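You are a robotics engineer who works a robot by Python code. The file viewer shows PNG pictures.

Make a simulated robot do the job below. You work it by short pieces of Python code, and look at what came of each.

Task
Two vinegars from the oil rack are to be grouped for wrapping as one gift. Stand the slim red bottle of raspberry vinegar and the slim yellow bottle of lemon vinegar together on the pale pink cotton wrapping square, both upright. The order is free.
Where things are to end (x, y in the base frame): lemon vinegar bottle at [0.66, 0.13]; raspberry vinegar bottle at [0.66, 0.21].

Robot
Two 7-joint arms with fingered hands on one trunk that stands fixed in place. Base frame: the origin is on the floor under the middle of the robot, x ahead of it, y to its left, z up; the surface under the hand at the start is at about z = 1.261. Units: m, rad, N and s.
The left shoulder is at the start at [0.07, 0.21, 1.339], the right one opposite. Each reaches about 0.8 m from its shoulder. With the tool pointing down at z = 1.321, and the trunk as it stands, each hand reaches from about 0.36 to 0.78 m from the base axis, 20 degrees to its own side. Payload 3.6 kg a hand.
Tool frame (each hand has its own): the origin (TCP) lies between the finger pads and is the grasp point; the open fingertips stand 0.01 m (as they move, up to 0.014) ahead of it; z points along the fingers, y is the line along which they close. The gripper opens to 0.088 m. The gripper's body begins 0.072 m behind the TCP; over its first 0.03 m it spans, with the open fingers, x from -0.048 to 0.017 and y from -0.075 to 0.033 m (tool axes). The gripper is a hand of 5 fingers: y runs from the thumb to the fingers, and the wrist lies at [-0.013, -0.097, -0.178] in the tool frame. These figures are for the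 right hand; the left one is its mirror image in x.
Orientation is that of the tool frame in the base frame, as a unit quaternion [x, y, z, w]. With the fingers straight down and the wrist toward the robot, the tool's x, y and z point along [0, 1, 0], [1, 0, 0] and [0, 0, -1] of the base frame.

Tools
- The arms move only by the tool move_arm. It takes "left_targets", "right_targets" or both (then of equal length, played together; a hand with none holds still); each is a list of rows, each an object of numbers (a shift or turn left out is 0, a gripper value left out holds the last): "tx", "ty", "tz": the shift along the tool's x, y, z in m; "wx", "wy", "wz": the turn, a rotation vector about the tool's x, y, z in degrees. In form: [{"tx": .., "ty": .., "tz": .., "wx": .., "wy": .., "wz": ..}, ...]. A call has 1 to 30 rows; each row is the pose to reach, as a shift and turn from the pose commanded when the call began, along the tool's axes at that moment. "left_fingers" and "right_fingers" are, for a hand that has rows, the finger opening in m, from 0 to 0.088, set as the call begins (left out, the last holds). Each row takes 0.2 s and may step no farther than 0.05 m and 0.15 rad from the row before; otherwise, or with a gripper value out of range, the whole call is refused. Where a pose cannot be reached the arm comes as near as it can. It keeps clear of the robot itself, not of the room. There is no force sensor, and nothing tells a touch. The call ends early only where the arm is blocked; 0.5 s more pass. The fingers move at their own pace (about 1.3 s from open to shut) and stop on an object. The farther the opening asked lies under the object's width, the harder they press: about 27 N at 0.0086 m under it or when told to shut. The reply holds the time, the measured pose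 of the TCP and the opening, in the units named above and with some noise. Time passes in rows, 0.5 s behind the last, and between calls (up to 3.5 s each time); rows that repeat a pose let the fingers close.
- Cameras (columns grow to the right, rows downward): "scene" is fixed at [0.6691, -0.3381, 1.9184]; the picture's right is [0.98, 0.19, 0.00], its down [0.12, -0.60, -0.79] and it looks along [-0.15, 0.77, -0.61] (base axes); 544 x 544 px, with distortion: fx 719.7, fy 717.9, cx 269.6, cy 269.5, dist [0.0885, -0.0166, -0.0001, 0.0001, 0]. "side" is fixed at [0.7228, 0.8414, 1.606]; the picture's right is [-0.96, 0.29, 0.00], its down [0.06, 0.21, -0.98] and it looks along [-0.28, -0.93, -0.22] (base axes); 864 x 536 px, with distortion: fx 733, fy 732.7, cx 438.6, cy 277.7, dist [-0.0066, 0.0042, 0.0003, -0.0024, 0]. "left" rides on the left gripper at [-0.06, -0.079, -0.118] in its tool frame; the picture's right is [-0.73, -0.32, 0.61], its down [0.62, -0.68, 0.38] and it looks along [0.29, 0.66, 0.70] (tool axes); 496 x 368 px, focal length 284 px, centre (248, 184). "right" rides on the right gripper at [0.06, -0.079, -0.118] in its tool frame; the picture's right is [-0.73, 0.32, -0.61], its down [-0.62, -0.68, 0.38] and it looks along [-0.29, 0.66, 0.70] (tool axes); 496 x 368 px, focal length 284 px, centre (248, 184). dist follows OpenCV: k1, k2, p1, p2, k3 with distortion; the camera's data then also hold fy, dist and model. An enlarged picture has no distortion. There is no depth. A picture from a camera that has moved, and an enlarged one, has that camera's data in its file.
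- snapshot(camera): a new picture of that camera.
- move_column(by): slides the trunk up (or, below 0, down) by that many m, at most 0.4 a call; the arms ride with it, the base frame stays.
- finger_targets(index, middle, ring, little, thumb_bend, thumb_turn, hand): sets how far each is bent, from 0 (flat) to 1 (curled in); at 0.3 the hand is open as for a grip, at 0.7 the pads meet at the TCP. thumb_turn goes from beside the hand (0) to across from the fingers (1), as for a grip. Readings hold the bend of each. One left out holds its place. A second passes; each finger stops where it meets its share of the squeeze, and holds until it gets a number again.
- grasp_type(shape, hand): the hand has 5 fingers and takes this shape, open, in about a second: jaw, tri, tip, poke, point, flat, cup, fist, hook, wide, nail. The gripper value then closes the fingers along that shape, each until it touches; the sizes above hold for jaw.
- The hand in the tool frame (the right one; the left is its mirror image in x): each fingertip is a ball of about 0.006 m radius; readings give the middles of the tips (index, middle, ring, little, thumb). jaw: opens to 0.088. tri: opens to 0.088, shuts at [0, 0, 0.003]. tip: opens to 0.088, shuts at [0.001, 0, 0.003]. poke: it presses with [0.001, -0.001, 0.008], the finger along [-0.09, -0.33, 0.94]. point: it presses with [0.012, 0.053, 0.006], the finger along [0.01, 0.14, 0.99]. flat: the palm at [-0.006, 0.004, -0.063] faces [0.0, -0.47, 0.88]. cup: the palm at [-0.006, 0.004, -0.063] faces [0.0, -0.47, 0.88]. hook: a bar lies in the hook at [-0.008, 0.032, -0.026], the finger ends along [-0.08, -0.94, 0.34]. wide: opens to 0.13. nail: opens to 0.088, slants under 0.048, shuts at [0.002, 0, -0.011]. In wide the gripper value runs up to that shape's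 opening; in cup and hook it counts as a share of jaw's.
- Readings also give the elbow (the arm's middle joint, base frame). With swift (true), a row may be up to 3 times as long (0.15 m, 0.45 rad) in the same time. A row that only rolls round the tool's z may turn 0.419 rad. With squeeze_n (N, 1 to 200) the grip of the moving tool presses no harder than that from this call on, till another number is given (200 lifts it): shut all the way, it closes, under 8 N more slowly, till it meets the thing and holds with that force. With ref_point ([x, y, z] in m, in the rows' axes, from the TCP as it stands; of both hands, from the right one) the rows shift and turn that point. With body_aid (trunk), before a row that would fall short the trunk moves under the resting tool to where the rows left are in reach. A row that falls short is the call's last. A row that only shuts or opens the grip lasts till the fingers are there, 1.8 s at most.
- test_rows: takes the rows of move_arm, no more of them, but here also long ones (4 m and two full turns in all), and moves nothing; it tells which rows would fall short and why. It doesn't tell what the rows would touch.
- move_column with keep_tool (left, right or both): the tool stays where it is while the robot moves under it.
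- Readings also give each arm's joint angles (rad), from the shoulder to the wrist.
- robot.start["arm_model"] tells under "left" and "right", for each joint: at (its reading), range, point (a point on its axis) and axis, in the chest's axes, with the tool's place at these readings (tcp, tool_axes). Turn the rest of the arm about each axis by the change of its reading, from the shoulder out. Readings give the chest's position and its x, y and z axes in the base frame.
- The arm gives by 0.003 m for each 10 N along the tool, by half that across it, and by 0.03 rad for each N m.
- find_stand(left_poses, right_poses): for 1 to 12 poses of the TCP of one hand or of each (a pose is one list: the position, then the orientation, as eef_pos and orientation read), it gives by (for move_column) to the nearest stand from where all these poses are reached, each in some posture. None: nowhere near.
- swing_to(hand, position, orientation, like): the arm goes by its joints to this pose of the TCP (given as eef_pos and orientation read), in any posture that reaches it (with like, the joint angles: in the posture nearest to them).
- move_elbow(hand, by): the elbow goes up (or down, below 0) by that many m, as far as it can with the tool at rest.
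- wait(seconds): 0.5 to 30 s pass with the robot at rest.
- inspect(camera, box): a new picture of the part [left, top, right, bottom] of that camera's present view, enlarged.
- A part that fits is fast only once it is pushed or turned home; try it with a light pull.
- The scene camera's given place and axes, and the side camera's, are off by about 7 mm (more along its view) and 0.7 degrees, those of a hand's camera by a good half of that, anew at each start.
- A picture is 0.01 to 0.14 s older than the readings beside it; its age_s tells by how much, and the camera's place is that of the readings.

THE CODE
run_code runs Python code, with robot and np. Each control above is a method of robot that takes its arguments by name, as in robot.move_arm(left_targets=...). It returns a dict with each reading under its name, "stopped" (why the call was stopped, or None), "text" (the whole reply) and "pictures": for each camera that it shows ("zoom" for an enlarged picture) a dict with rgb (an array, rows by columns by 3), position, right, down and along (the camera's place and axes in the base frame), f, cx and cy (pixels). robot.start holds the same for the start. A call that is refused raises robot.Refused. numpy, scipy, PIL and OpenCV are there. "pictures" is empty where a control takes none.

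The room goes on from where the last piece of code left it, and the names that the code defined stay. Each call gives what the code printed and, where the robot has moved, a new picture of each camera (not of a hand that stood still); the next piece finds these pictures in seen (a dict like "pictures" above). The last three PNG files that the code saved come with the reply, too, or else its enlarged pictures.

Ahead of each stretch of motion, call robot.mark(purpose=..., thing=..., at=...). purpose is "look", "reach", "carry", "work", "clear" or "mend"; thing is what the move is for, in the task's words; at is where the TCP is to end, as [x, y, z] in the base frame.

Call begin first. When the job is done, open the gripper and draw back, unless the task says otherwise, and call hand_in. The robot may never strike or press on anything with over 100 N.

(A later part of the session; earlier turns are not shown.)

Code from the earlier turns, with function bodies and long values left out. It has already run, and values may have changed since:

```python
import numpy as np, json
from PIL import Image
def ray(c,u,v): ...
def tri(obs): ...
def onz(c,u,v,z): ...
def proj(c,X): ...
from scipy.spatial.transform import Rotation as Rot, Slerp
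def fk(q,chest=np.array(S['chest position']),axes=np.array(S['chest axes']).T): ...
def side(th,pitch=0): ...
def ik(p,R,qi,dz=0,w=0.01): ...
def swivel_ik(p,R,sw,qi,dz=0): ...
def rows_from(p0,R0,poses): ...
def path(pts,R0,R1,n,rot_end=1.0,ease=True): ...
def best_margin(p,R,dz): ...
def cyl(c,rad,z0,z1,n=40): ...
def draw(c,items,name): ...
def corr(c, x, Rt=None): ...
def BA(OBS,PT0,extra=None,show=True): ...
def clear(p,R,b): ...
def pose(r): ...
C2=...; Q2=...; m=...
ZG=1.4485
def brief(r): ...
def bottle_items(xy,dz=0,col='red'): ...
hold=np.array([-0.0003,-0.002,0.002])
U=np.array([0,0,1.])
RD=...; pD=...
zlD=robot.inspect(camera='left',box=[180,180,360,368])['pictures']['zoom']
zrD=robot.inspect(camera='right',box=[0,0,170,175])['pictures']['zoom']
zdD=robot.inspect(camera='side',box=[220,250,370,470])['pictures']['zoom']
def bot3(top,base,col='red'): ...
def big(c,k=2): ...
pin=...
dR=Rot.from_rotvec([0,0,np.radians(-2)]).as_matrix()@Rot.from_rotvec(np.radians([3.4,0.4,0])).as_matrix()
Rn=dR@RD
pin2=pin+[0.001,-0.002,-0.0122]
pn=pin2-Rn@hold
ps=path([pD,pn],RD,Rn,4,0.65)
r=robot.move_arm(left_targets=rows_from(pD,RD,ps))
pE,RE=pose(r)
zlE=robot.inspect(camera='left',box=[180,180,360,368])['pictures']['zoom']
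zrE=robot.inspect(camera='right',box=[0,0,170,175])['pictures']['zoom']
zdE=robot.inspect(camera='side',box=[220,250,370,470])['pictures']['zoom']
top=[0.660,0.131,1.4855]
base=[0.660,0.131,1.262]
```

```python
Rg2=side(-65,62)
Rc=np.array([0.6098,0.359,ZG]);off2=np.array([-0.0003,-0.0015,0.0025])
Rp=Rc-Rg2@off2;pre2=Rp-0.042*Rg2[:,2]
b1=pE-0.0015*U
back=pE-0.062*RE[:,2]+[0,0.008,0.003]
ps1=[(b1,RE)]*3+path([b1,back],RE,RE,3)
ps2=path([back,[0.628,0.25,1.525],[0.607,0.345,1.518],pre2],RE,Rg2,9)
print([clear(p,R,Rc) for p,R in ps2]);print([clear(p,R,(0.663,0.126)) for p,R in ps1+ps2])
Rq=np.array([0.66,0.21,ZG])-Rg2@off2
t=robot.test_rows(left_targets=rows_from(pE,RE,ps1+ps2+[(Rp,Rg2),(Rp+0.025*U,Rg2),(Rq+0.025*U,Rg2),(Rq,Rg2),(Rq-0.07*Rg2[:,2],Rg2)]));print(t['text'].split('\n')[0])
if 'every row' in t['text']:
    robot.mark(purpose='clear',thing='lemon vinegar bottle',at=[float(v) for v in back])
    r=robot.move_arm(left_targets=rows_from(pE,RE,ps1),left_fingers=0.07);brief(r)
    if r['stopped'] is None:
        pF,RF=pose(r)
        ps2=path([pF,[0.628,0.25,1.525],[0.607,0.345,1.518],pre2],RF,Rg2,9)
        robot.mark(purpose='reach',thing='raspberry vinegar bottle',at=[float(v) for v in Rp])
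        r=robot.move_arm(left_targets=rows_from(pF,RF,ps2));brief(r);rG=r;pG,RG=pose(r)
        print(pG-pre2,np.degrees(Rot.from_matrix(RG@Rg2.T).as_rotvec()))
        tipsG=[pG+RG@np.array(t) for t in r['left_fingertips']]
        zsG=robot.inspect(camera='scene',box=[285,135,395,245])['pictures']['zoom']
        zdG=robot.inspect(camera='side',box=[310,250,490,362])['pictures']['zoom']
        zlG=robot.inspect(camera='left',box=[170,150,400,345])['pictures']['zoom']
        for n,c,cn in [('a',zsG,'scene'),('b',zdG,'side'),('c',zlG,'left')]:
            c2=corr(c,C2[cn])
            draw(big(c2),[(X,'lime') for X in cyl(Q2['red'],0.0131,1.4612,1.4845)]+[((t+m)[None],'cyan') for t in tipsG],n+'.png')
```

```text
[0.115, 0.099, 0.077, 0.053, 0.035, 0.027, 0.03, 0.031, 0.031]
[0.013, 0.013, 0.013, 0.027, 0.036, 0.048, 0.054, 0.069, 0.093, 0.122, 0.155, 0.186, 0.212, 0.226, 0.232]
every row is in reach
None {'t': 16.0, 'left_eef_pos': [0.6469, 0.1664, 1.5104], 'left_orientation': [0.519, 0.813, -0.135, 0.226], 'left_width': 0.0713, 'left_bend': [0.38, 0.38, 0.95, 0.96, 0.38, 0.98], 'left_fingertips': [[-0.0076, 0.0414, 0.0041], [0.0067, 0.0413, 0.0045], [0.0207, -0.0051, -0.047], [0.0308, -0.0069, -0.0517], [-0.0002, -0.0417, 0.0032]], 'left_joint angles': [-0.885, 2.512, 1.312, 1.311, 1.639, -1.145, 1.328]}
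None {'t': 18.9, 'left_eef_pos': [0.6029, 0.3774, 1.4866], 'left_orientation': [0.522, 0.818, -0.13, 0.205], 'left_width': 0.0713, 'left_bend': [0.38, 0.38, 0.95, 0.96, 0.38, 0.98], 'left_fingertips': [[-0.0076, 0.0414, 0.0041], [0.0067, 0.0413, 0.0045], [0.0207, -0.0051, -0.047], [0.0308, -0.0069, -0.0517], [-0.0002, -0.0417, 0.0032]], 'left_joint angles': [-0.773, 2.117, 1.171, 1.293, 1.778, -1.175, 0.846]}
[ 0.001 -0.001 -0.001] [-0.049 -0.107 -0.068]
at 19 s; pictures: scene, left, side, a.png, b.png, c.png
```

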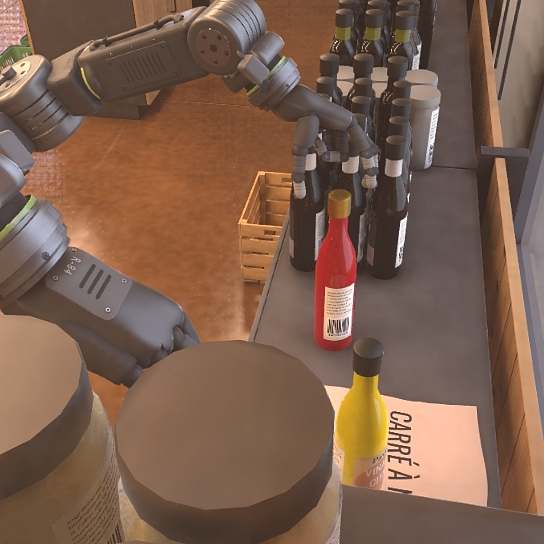

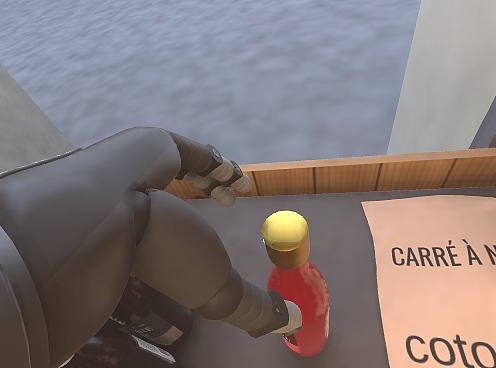

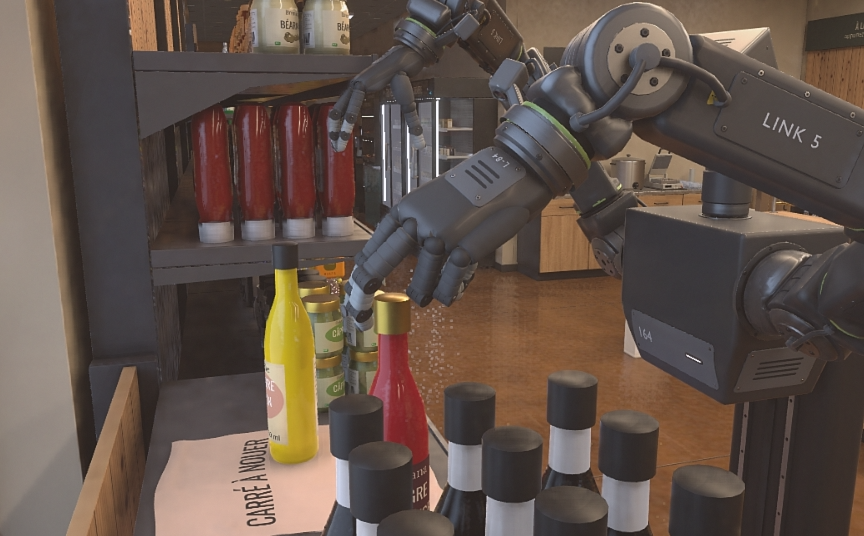

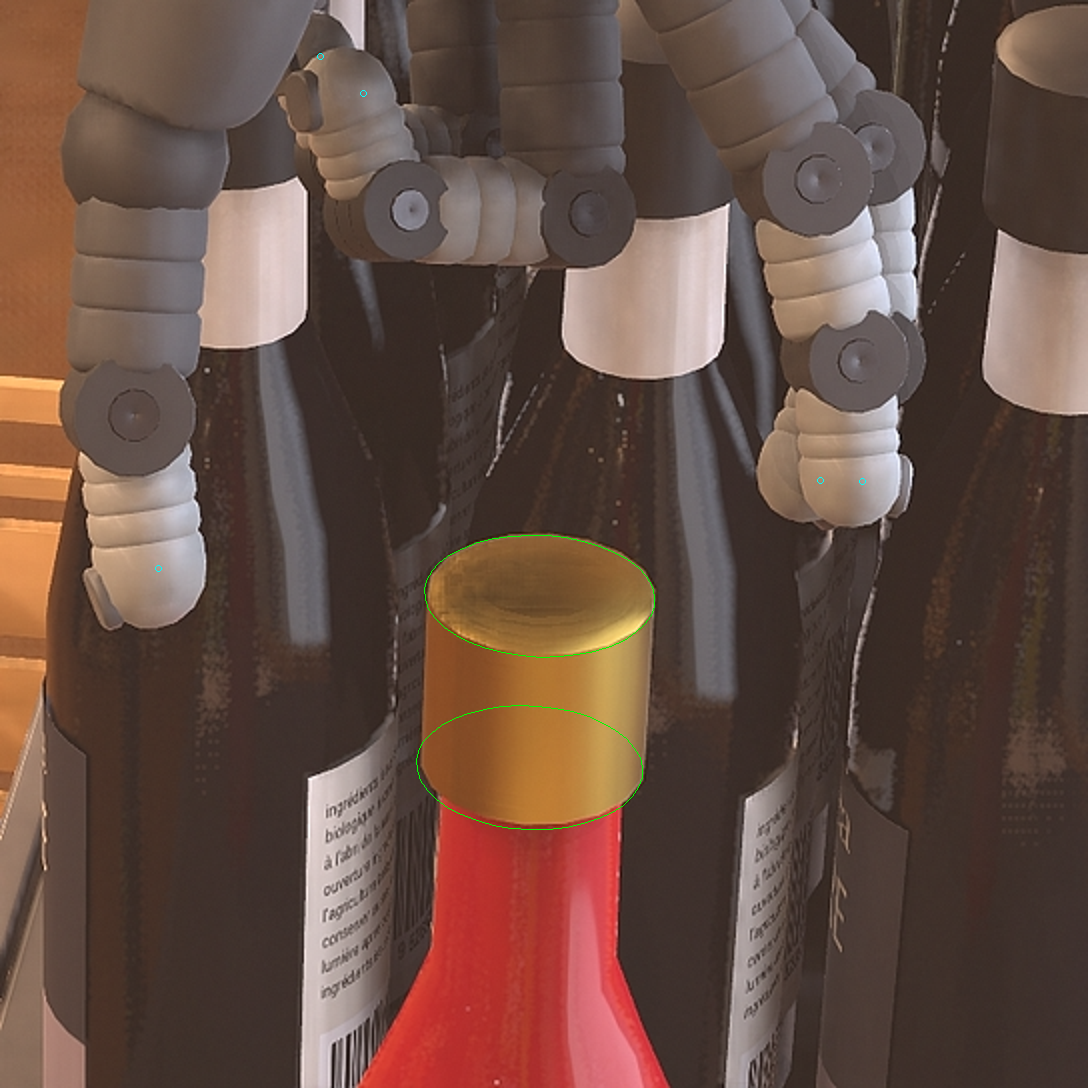

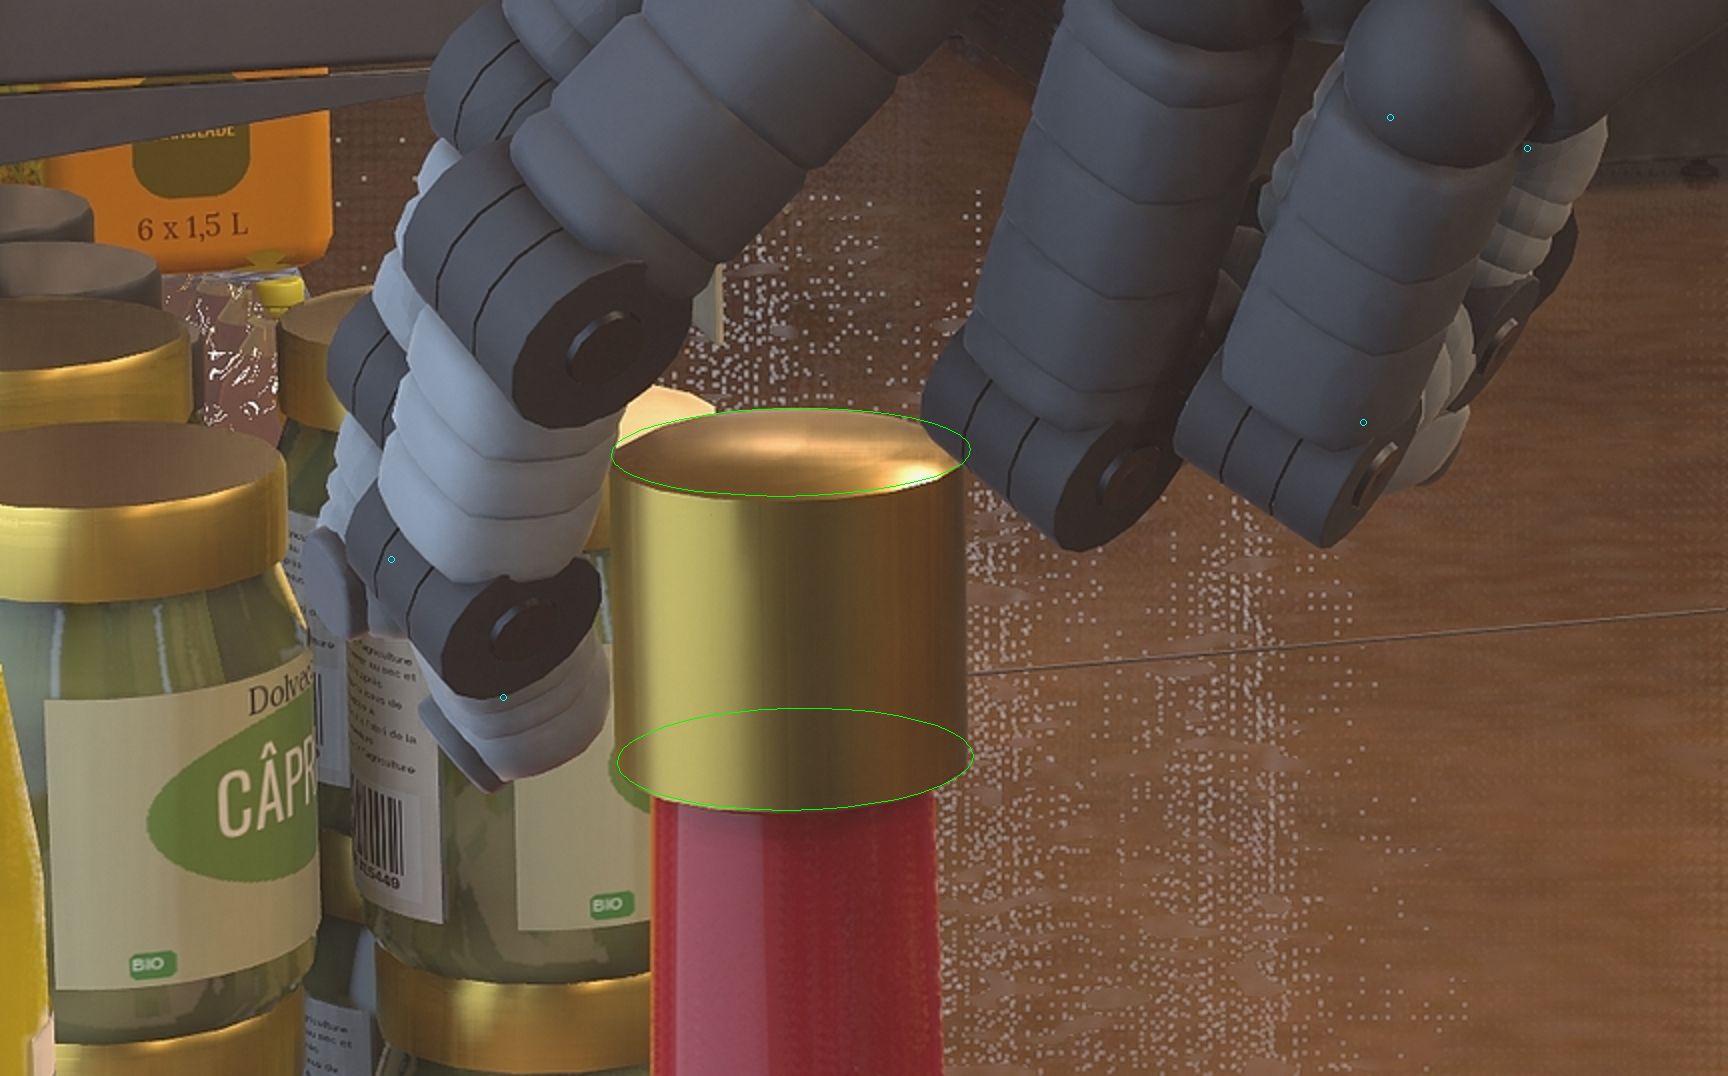

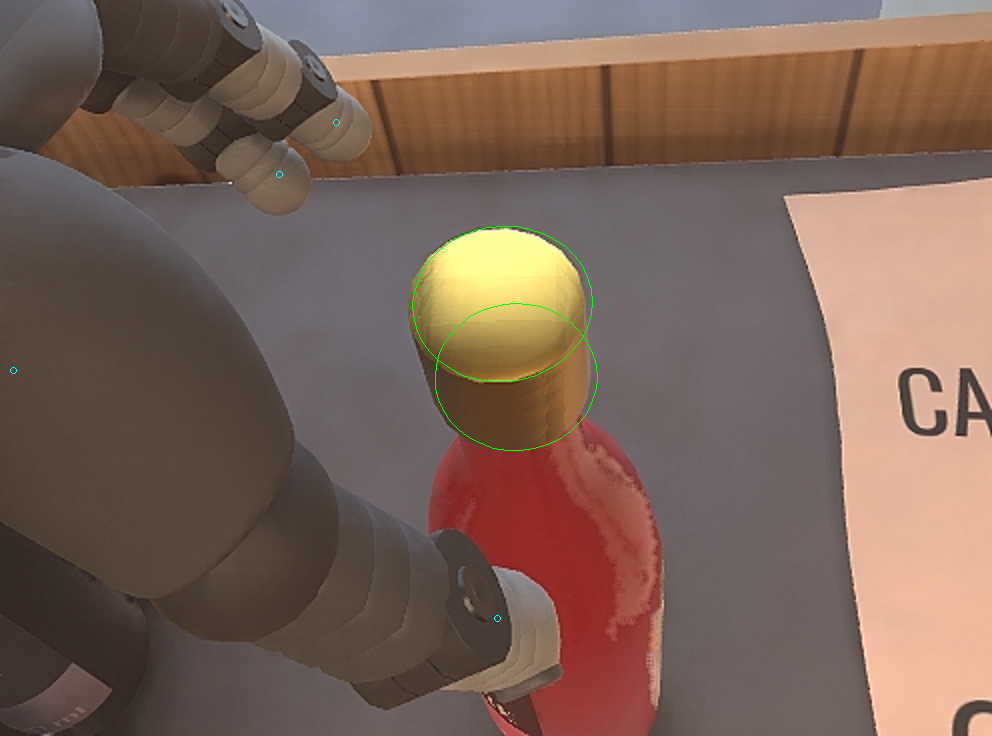

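```python
Rp=np.array([0.6098+0.0012,0.359+0.001,1.4485])-Rg2@off2
ps=path([pG,Rp],RG,Rg2,3)
r=robot.move_arm(left_targets=rows_from(pG,RG,ps));brief(r)
pH,RH=pose(r);print(pH-Rp)
if r['stopped'] is None and np.linalg.norm(pH-Rp)<0.004:
    r=robot.move_arm(left_targets=[dict(tx=0,ty=0,tz=0)],left_fingers=0.0);brief(r)
rI=r;pI,RI=pose(r)
zsI=robot.inspect(camera='scene',box=[245,170,435,360])['pictures']['zoom']
zlI=robot.inspect(camera='left',box=[180,170,370,368])['pictures']['zoom']
top=[*Q2['red'][:2],1.4845];base=[*Q2['red'][:2],1.261]
for n,c,cn in [('a',zsI,'scene'),('b',zlI,'left')]:
    draw(big(corr(c,C2[cn])),bot3(top,base,'lime'),n+'.png')
```

```text
None {'t': 20.0, 'left_eef_pos': [0.6107, 0.3631, 1.4509], 'left_orientation': [0.522, 0.818, -0.129, 0.205], 'left_width': 0.0713, 'left_bend': [0.38, 0.38, 0.95, 0.96, 0.38, 0.98], 'left_fingertips': [[-0.0076, 0.0414, 0.0041], [0.0067, 0.0413, 0.0045], [0.0207, -0.0051, -0.047], [0.0308, -0.0069, -0.0517], [-0.0002, -0.0417, 0.0032]], 'left_joint angles': [-0.812, 2.096, 1.133, 1.388, 1.737, -1.086, 0.923]}
[-0.001  0.001  0.   ]
None {'t': 22.7, 'left_eef_pos': [0.6112, 0.3631, 1.4509], 'left_orientation': [0.522, 0.818, -0.13, 0.205], 'left_width': 0.016, 'left_bend': [0.63, 0.63, 0.95, 0.96, 0.59, 1.0], 'left_fingertips': [[-0.0071, 0.0114, 0.0046], [0.0081, 0.0135, 0.003], [0.0207, -0.0051, -0.047], [0.0308, -0.0069, -0.0517], [-0.0001, -0.0194, 0.003]], 'left_joint angles': [-0.812, 2.096, 1.133, 1.388, 1.737, -1.086, 0.923]}
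at 23 s; pictures: scene, left, side, a.png, b.png
```

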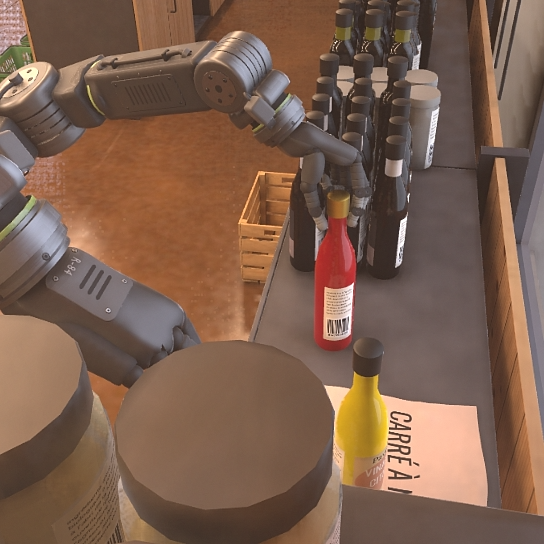

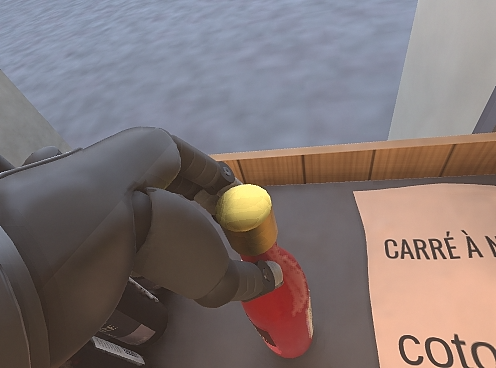

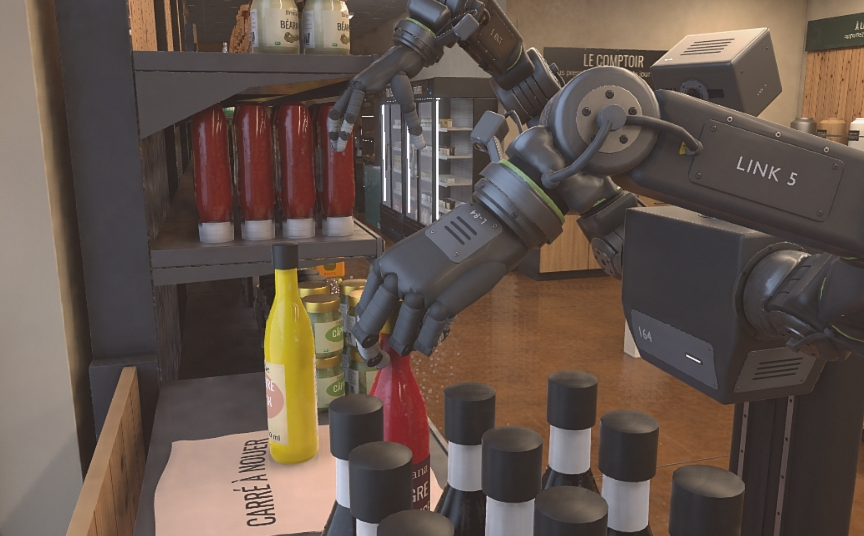

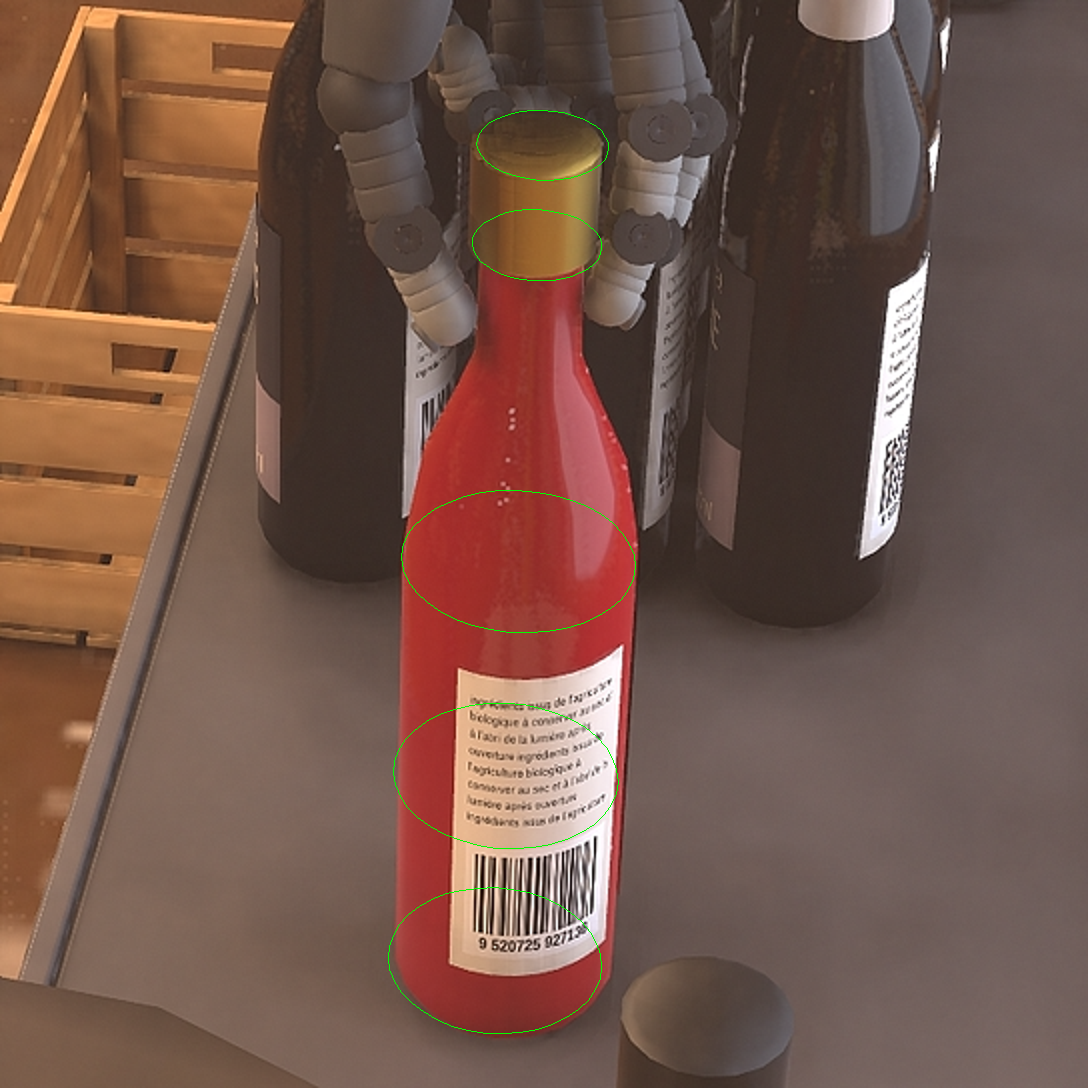

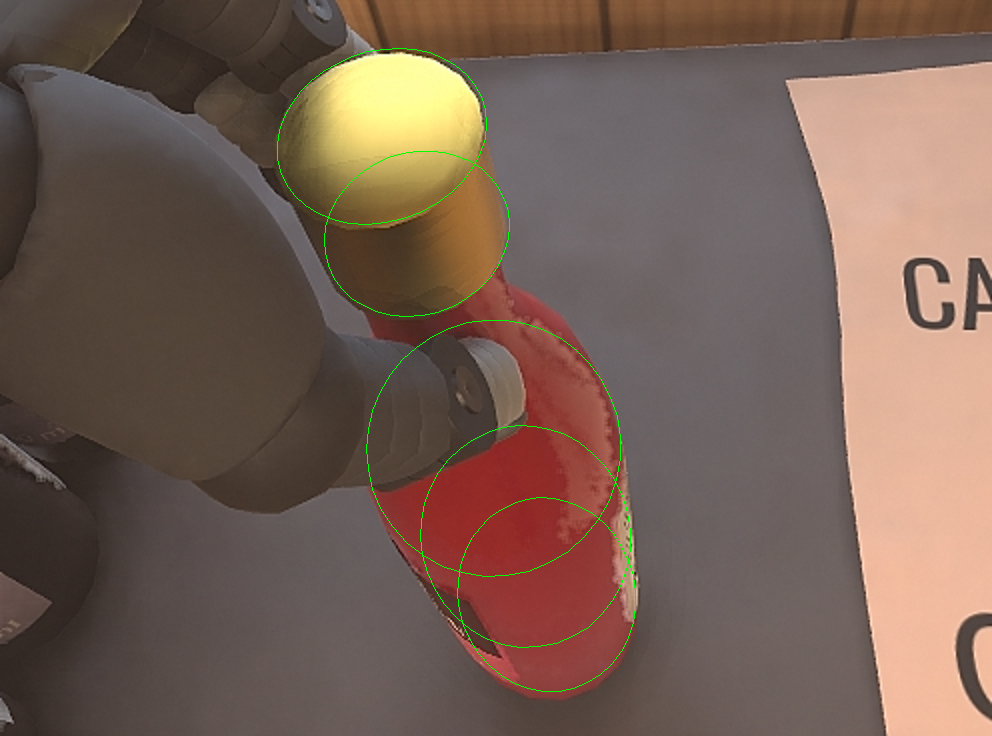

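```python
Rq=pI+np.array([0.66-0.6100,0.212-0.3615,0])
ps=path([pI,pI+0.018*U+[0.001,-0.005,0],pI+(Rq-pI)*0.25+0.027*U,pI+(Rq-pI)*0.8+0.025*U,Rq+0.012*U],RI,RI,11)
rows=rows_from(pI,RI,ps)
t=robot.test_rows(left_targets=rows+rows_from(pI,RI,[(Rq,RI)]));print(t['text'].split('\n')[0])
print([clear(p,R,(0.663,0.125)) for p,R in ps])
if 'every row' in t['text']:
    robot.mark(purpose='carry',thing='raspberry vinegar bottle',at=[float(v) for v in Rq])
    r=robot.move_arm(left_targets=rows);brief(r);rJ=r;pJ,RJ=pose(r)
    print(pJ-ps[-1][0],np.degrees(Rot.from_matrix(RJ@RI.T).as_rotvec()))
    zlJ=robot.inspect(camera='left',box=[180,170,400,368])['pictures']['zoom']
    zrJ=robot.inspect(camera='right',box=[0,0,170,175])['pictures']['zoom']
    zdJ=robot.inspect(camera='side',box=[220,250,400,520])['pictures']['zoom']
    top=[0.660,0.212,1.4965];base=[0.660,0.212,1.273]
    for n,c,cn in [('a',zlJ,'left'),('b',zrJ,'right'),('c',zdJ,'side')]:
        draw(big(corr(c,C2[cn])),bot3(top,base,'lime')+bot3([0.663,0.125,1.4855],[0.663,0.125,1.262],'blue'),n+'.png')
```

```text
every row is in reach
[0.213, 0.211, 0.196, 0.176, 0.154, 0.132, 0.111, 0.091, 0.076, 0.065, 0.06]
None {'t': 25.7, 'left_eef_pos': [0.6624, 0.2129, 1.4617], 'left_orientation': [0.522, 0.818, -0.129, 0.205], 'left_width': 0.0123, 'left_bend': [0.66, 0.64, 1.0, 1.0, 0.6, 1.0], 'left_fingertips': [[-0.0061, 0.0105, 0.0031], [0.0101, 0.0133, 0.0036], [0.0205, -0.0033, -0.0546], [0.0304, -0.0038, -0.0592], [0.0031, -0.0167, 0.0015]], 'left_joint angles': [-0.876, 2.452, 1.138, 1.319, 1.703, -1.026, 1.229]}
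[ 0.001 -0.001 -0.001] [ 0.094 -0.06   0.023]
at 26 s; pictures: scene, left, side, a.png, b.png, c.png
```

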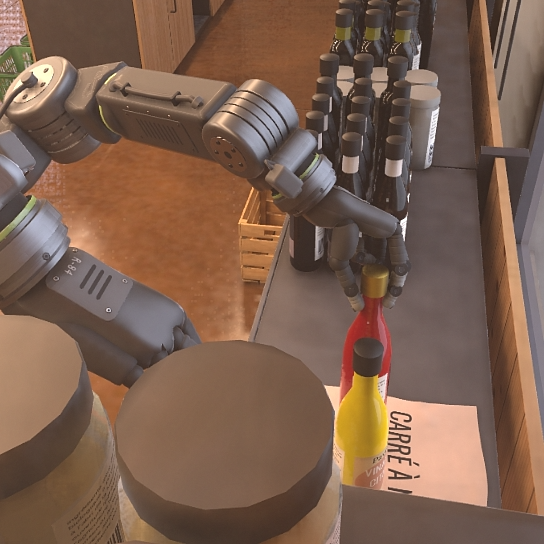

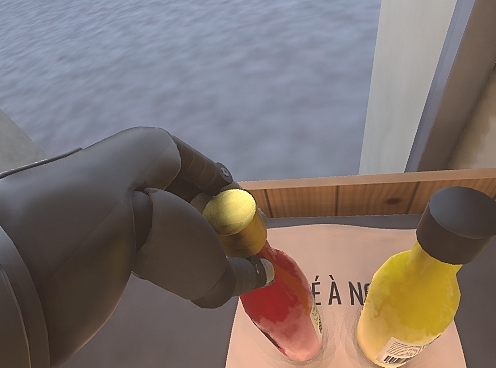

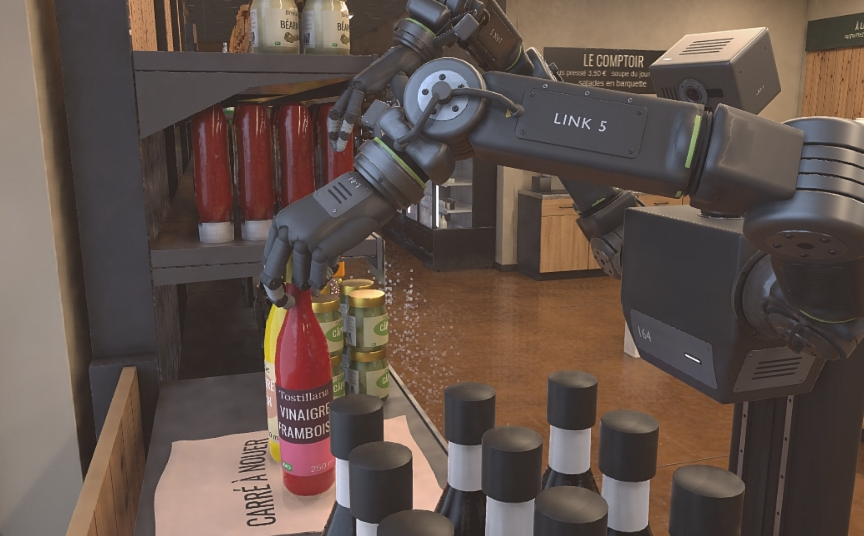

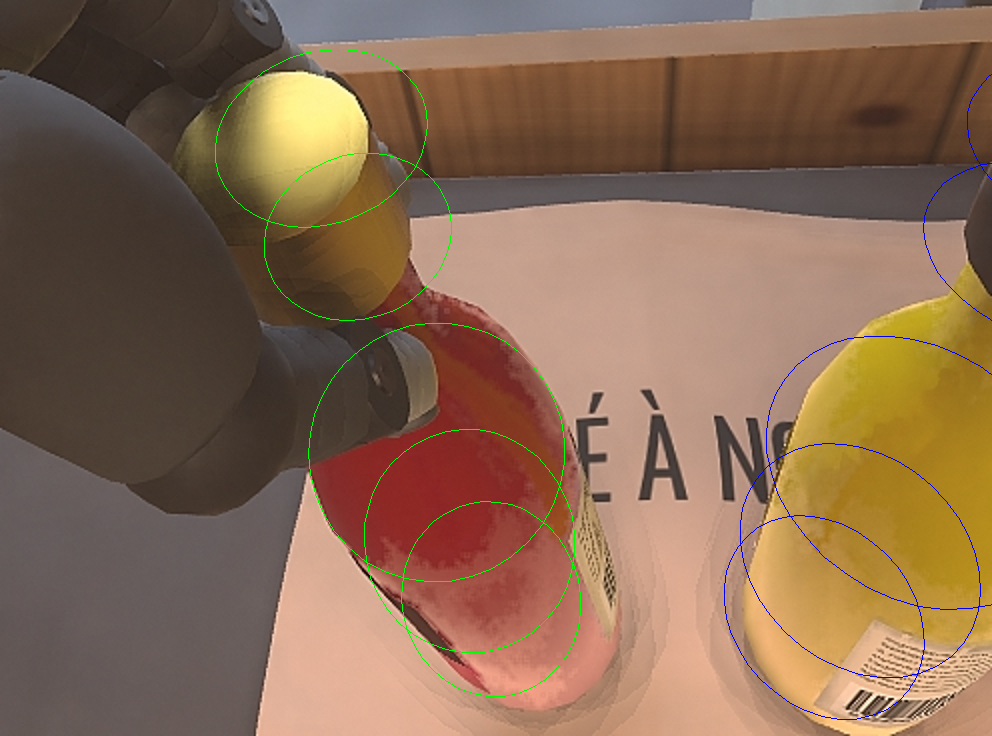

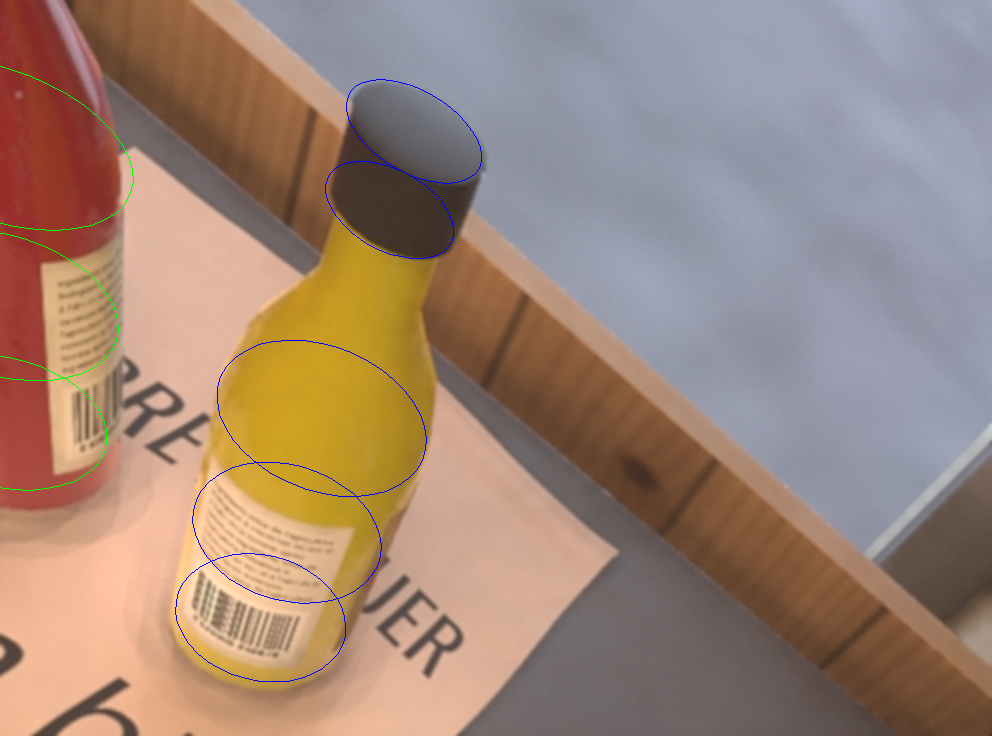

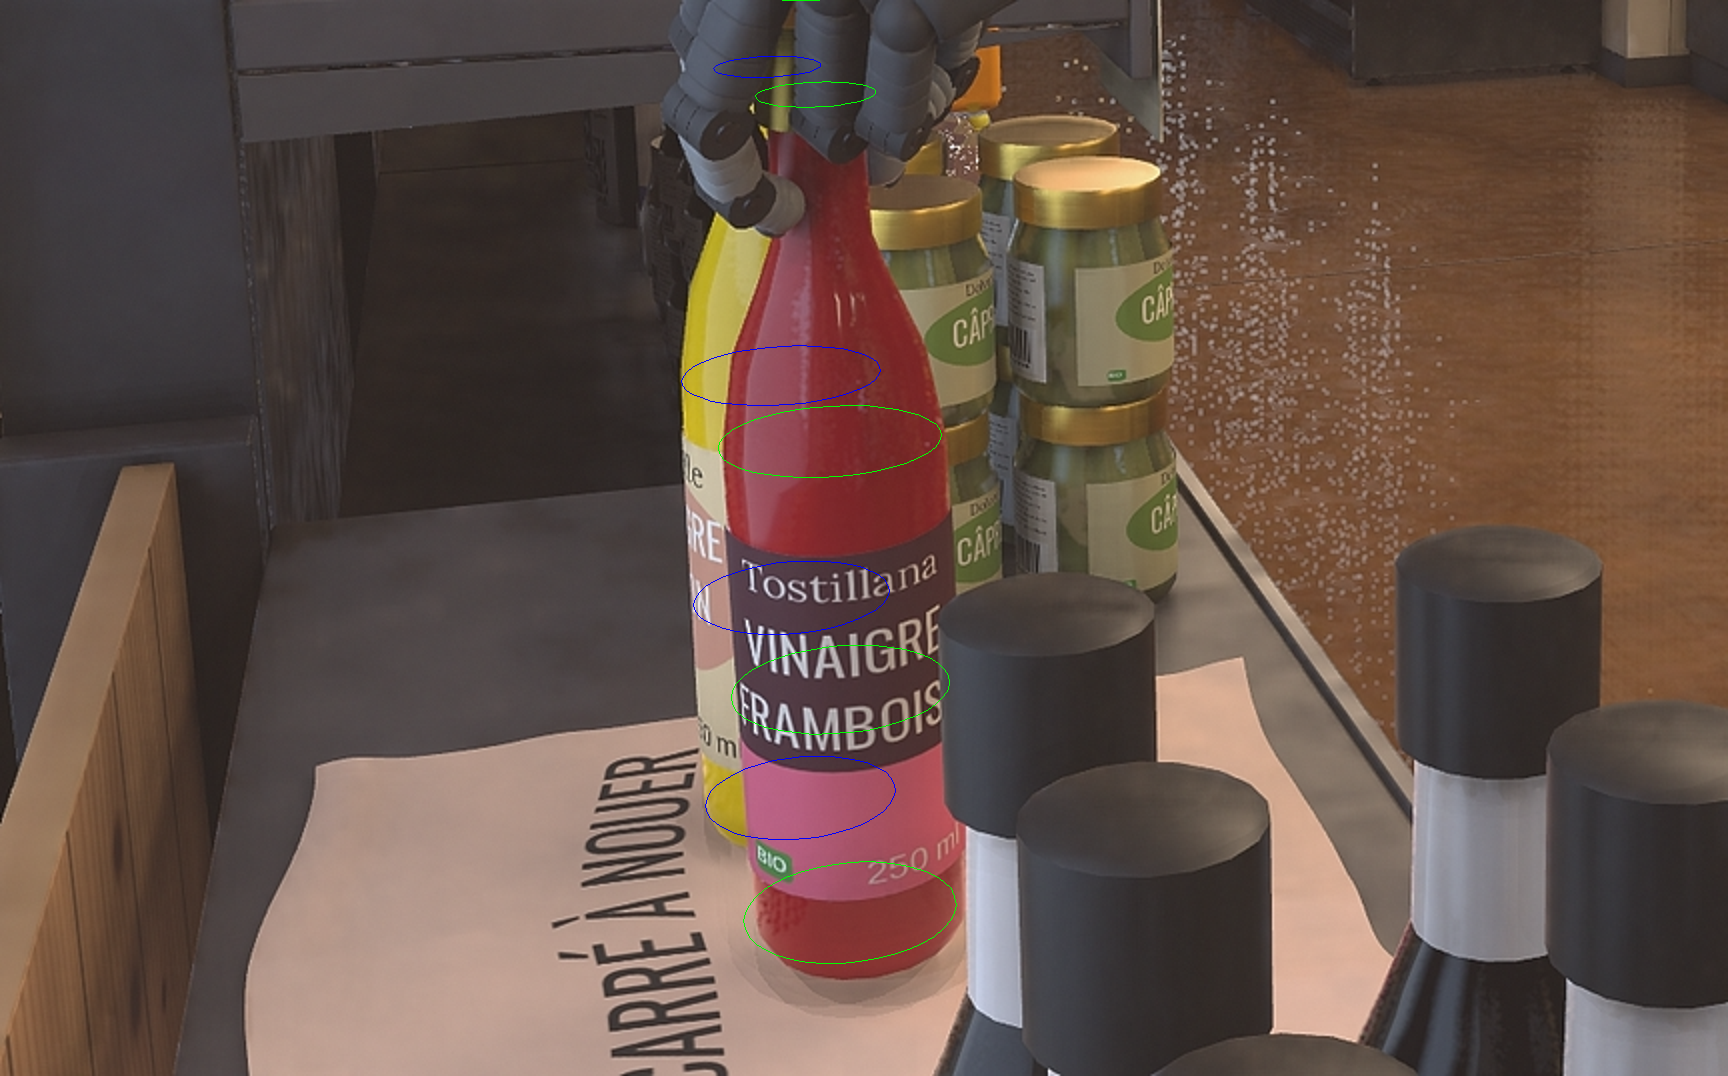

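```python
dR=Rot.from_rotvec(np.radians([4.0,0,0])).as_matrix()
Rn=dR@RJ;hold2=np.array([0.002,-0.002,0.002]);pin=pJ+RJ@hold2
pin2=pin+[0.001,-0.004,-0.0082];pn=pin2-Rn@hold2
ps=path([pJ,pn],RJ,Rn,4,0.6)
rows=rows_from(pJ,RJ,ps)
t=robot.test_rows(left_targets=rows);print(t['text'].split('\n')[0])
if 'every row' in t['text']:
    r=robot.move_arm(left_targets=rows);brief(r);rK=r;pK,RK=pose(r)
    print(pK-pn,np.degrees(Rot.from_matrix(RK@Rn.T).as_rotvec()))
    zlK=robot.inspect(camera='left',box=[180,170,400,368])['pictures']['zoom']
    zdK=robot.inspect(camera='side',box=[220,250,400,520])['pictures']['zoom']
    top=[0.660,0.21,1.4855];base=[0.660,0.21,1.262]
    for n,c,cn in [('a',zlK,'left'),('c',zdK,'side')]:
        draw(big(corr(c,C2[cn])),bot3(top,base,'lime')+bot3([0.663,0.125,1.4855],[0.663,0.125,1.262],'blue'),n+'.png')
```

```text
every row is in reach
None {'t': 27.5, 'left_eef_pos': [0.6617, 0.2079, 1.4541], 'left_orientation': [0.529, 0.822, -0.102, 0.184], 'left_width': 0.0121, 'left_bend': [0.66, 0.64, 1.0, 1.0, 0.6, 1.0], 'left_fingertips': [[-0.003, 0.0099, 0.003], [0.0056, 0.0131, 0.0026], [0.0205, -0.0033, -0.0546], [0.0304, -0.0038, -0.0592], [0.003, -0.018, 0.0022]], 'left_joint angles': [-0.869, 2.484, 1.112, 1.33, 1.665, -1.038, 1.241]}
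[-0.002 -0.001  0.001] [ 0.011  0.347 -0.081]
at 28 s; pictures: scene, left, side, a.png, c.png
```

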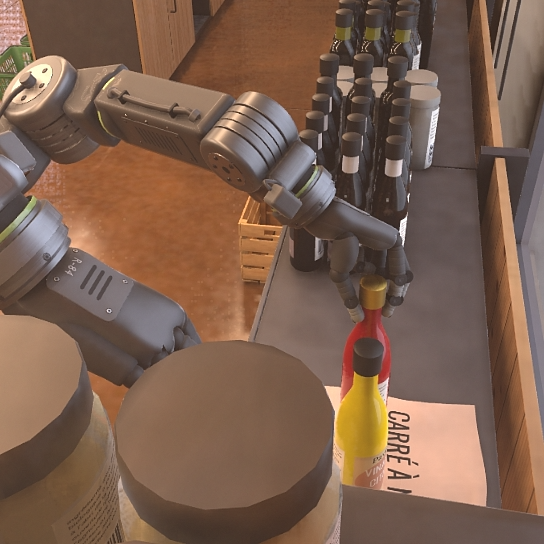

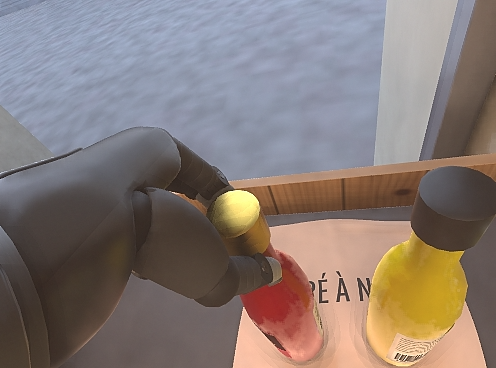

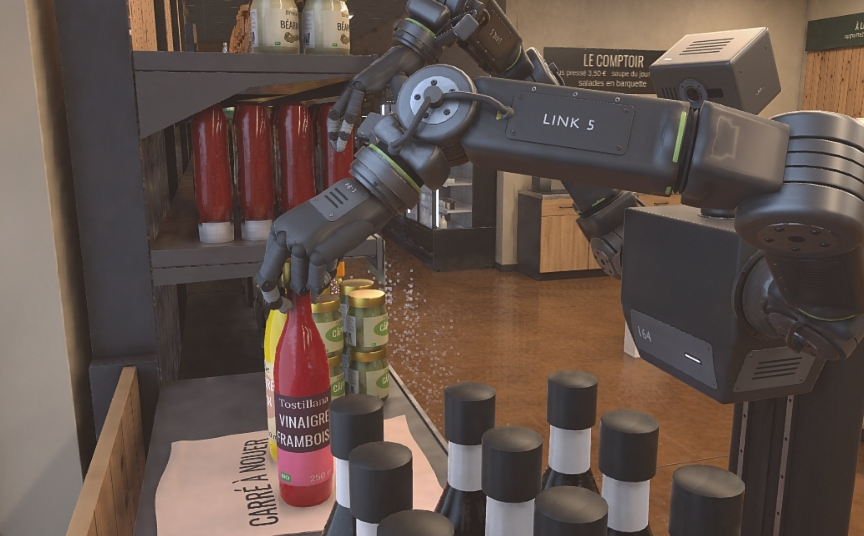

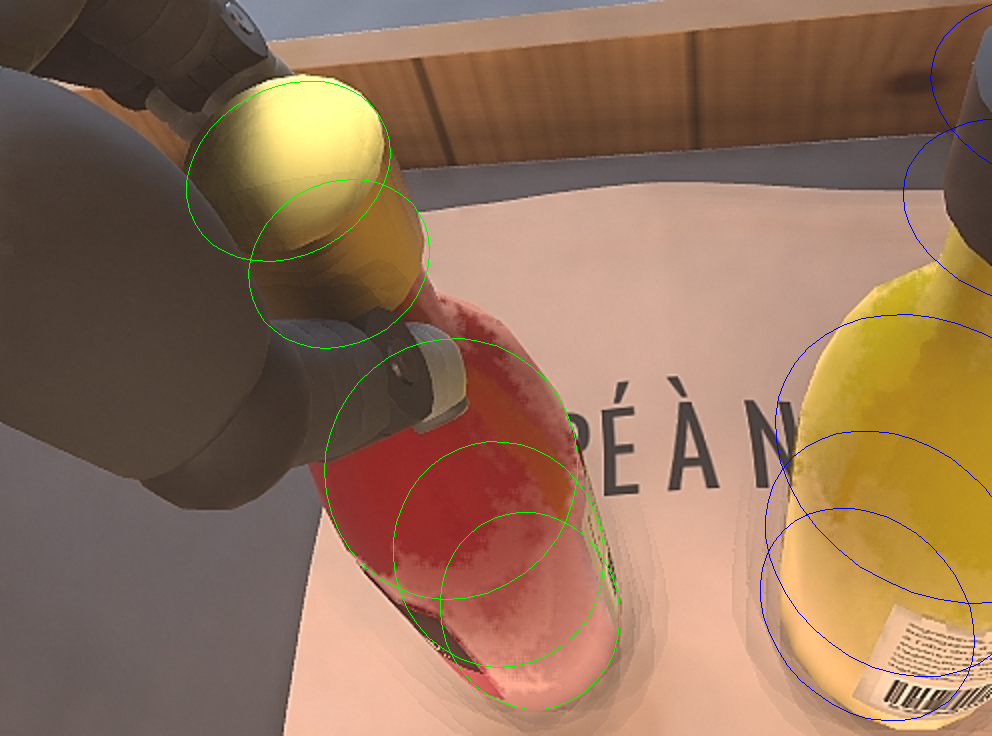

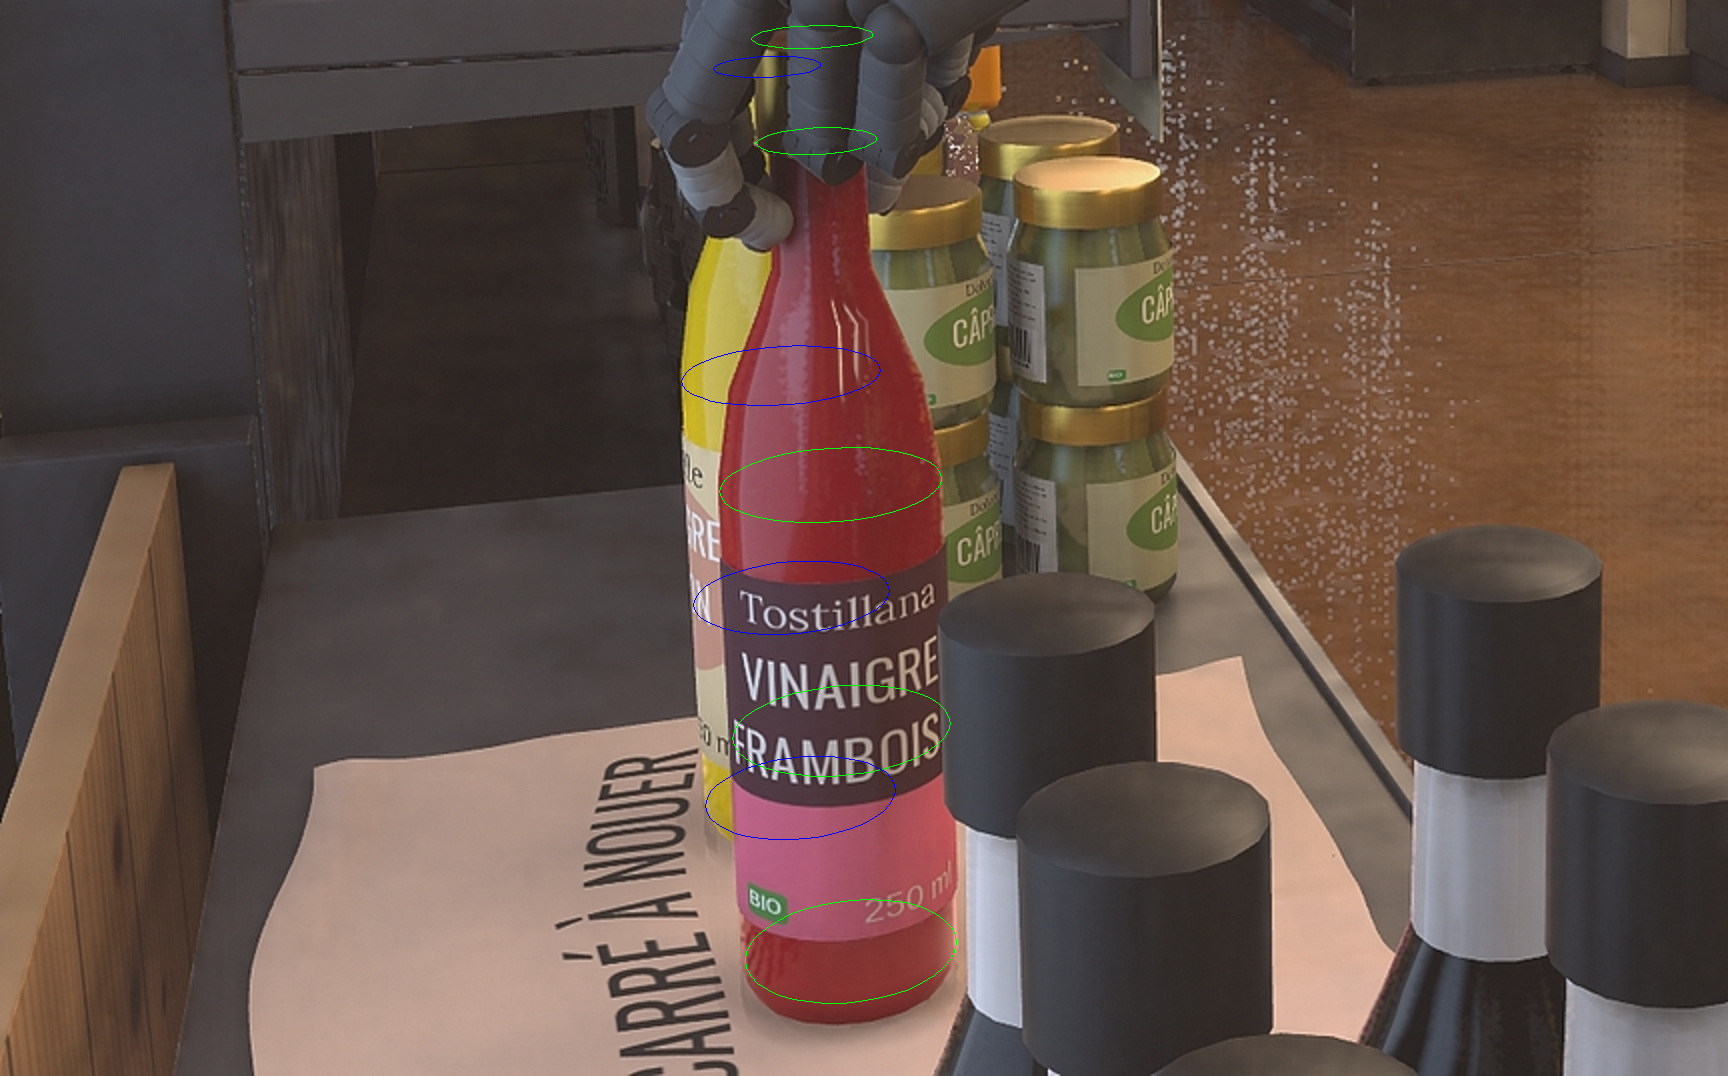

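```python
b1=pK-0.0005*U
end=np.array([0.56,0.275,1.55])
ps=[(b1,RK)]*3+path([b1,b1-0.065*RK[:,2],end],RK,RK,7)
print([clear(p,R,(0.66,0.211)) for p,R in ps],[clear(p,R,(0.663,0.124)) for p,R in ps])
rows=rows_from(pK,RK,ps)
t=robot.test_rows(left_targets=rows);print(t['text'].split('\n')[0])
if 'every row' in t['text']:
    robot.mark(purpose='clear',thing='raspberry vinegar bottle',at=[float(v) for v in end])
    r=robot.move_arm(left_targets=rows,left_fingers=0.088);brief(r)
    zsM=robot.inspect(camera='scene',box=[300,260,460,420])['pictures']['zoom']
    zdM=robot.inspect(camera='side',box=[200,225,400,520])['pictures']['zoom']
    zlM=robot.snapshot(camera='left')['pictures']['left']
    for n,c,cn in [('a',zsM,'scene'),('b',zdM,'side'),('c',zlM,'left')]:
        draw(big(corr(c,C2[cn])),bot3([0.66,0.21,1.4855],[0.66,0.21,1.262],'lime')+bot3([0.66,0.13,1.4855],[0.66,0.13,1.262],'blue'),n+'.png')
```

```text
[0.009, 0.009, 0.009, 0.021, 0.028, 0.042, 0.059, 0.076, 0.09, 0.098] [0.057, 0.057, 0.057, 0.059, 0.068, 0.09, 0.122, 0.147, 0.16, 0.168]
every row is in reach
None {'t': 31.9, 'left_eef_pos': [0.5586, 0.2763, 1.5491], 'left_orientation': [0.529, 0.822, -0.099, 0.185], 'left_width': 0.0866, 'left_bend': [0.31, 0.3, 0.95, 0.96, 0.3, 0.97], 'left_fingertips': [[-0.0072, 0.0474, 0.0029], [0.0074, 0.0496, 0.003], [0.0209, -0.0062, -0.0474], [0.03, -0.0065, -0.0517], [-0.0005, -0.051, 0.0009]], 'left_joint angles': [-0.504, 2.276, 1.026, 1.494, 1.815, -1.246, 1.122]}
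at 32 s; pictures: scene, left, side, a.png, b.png, c.png
```

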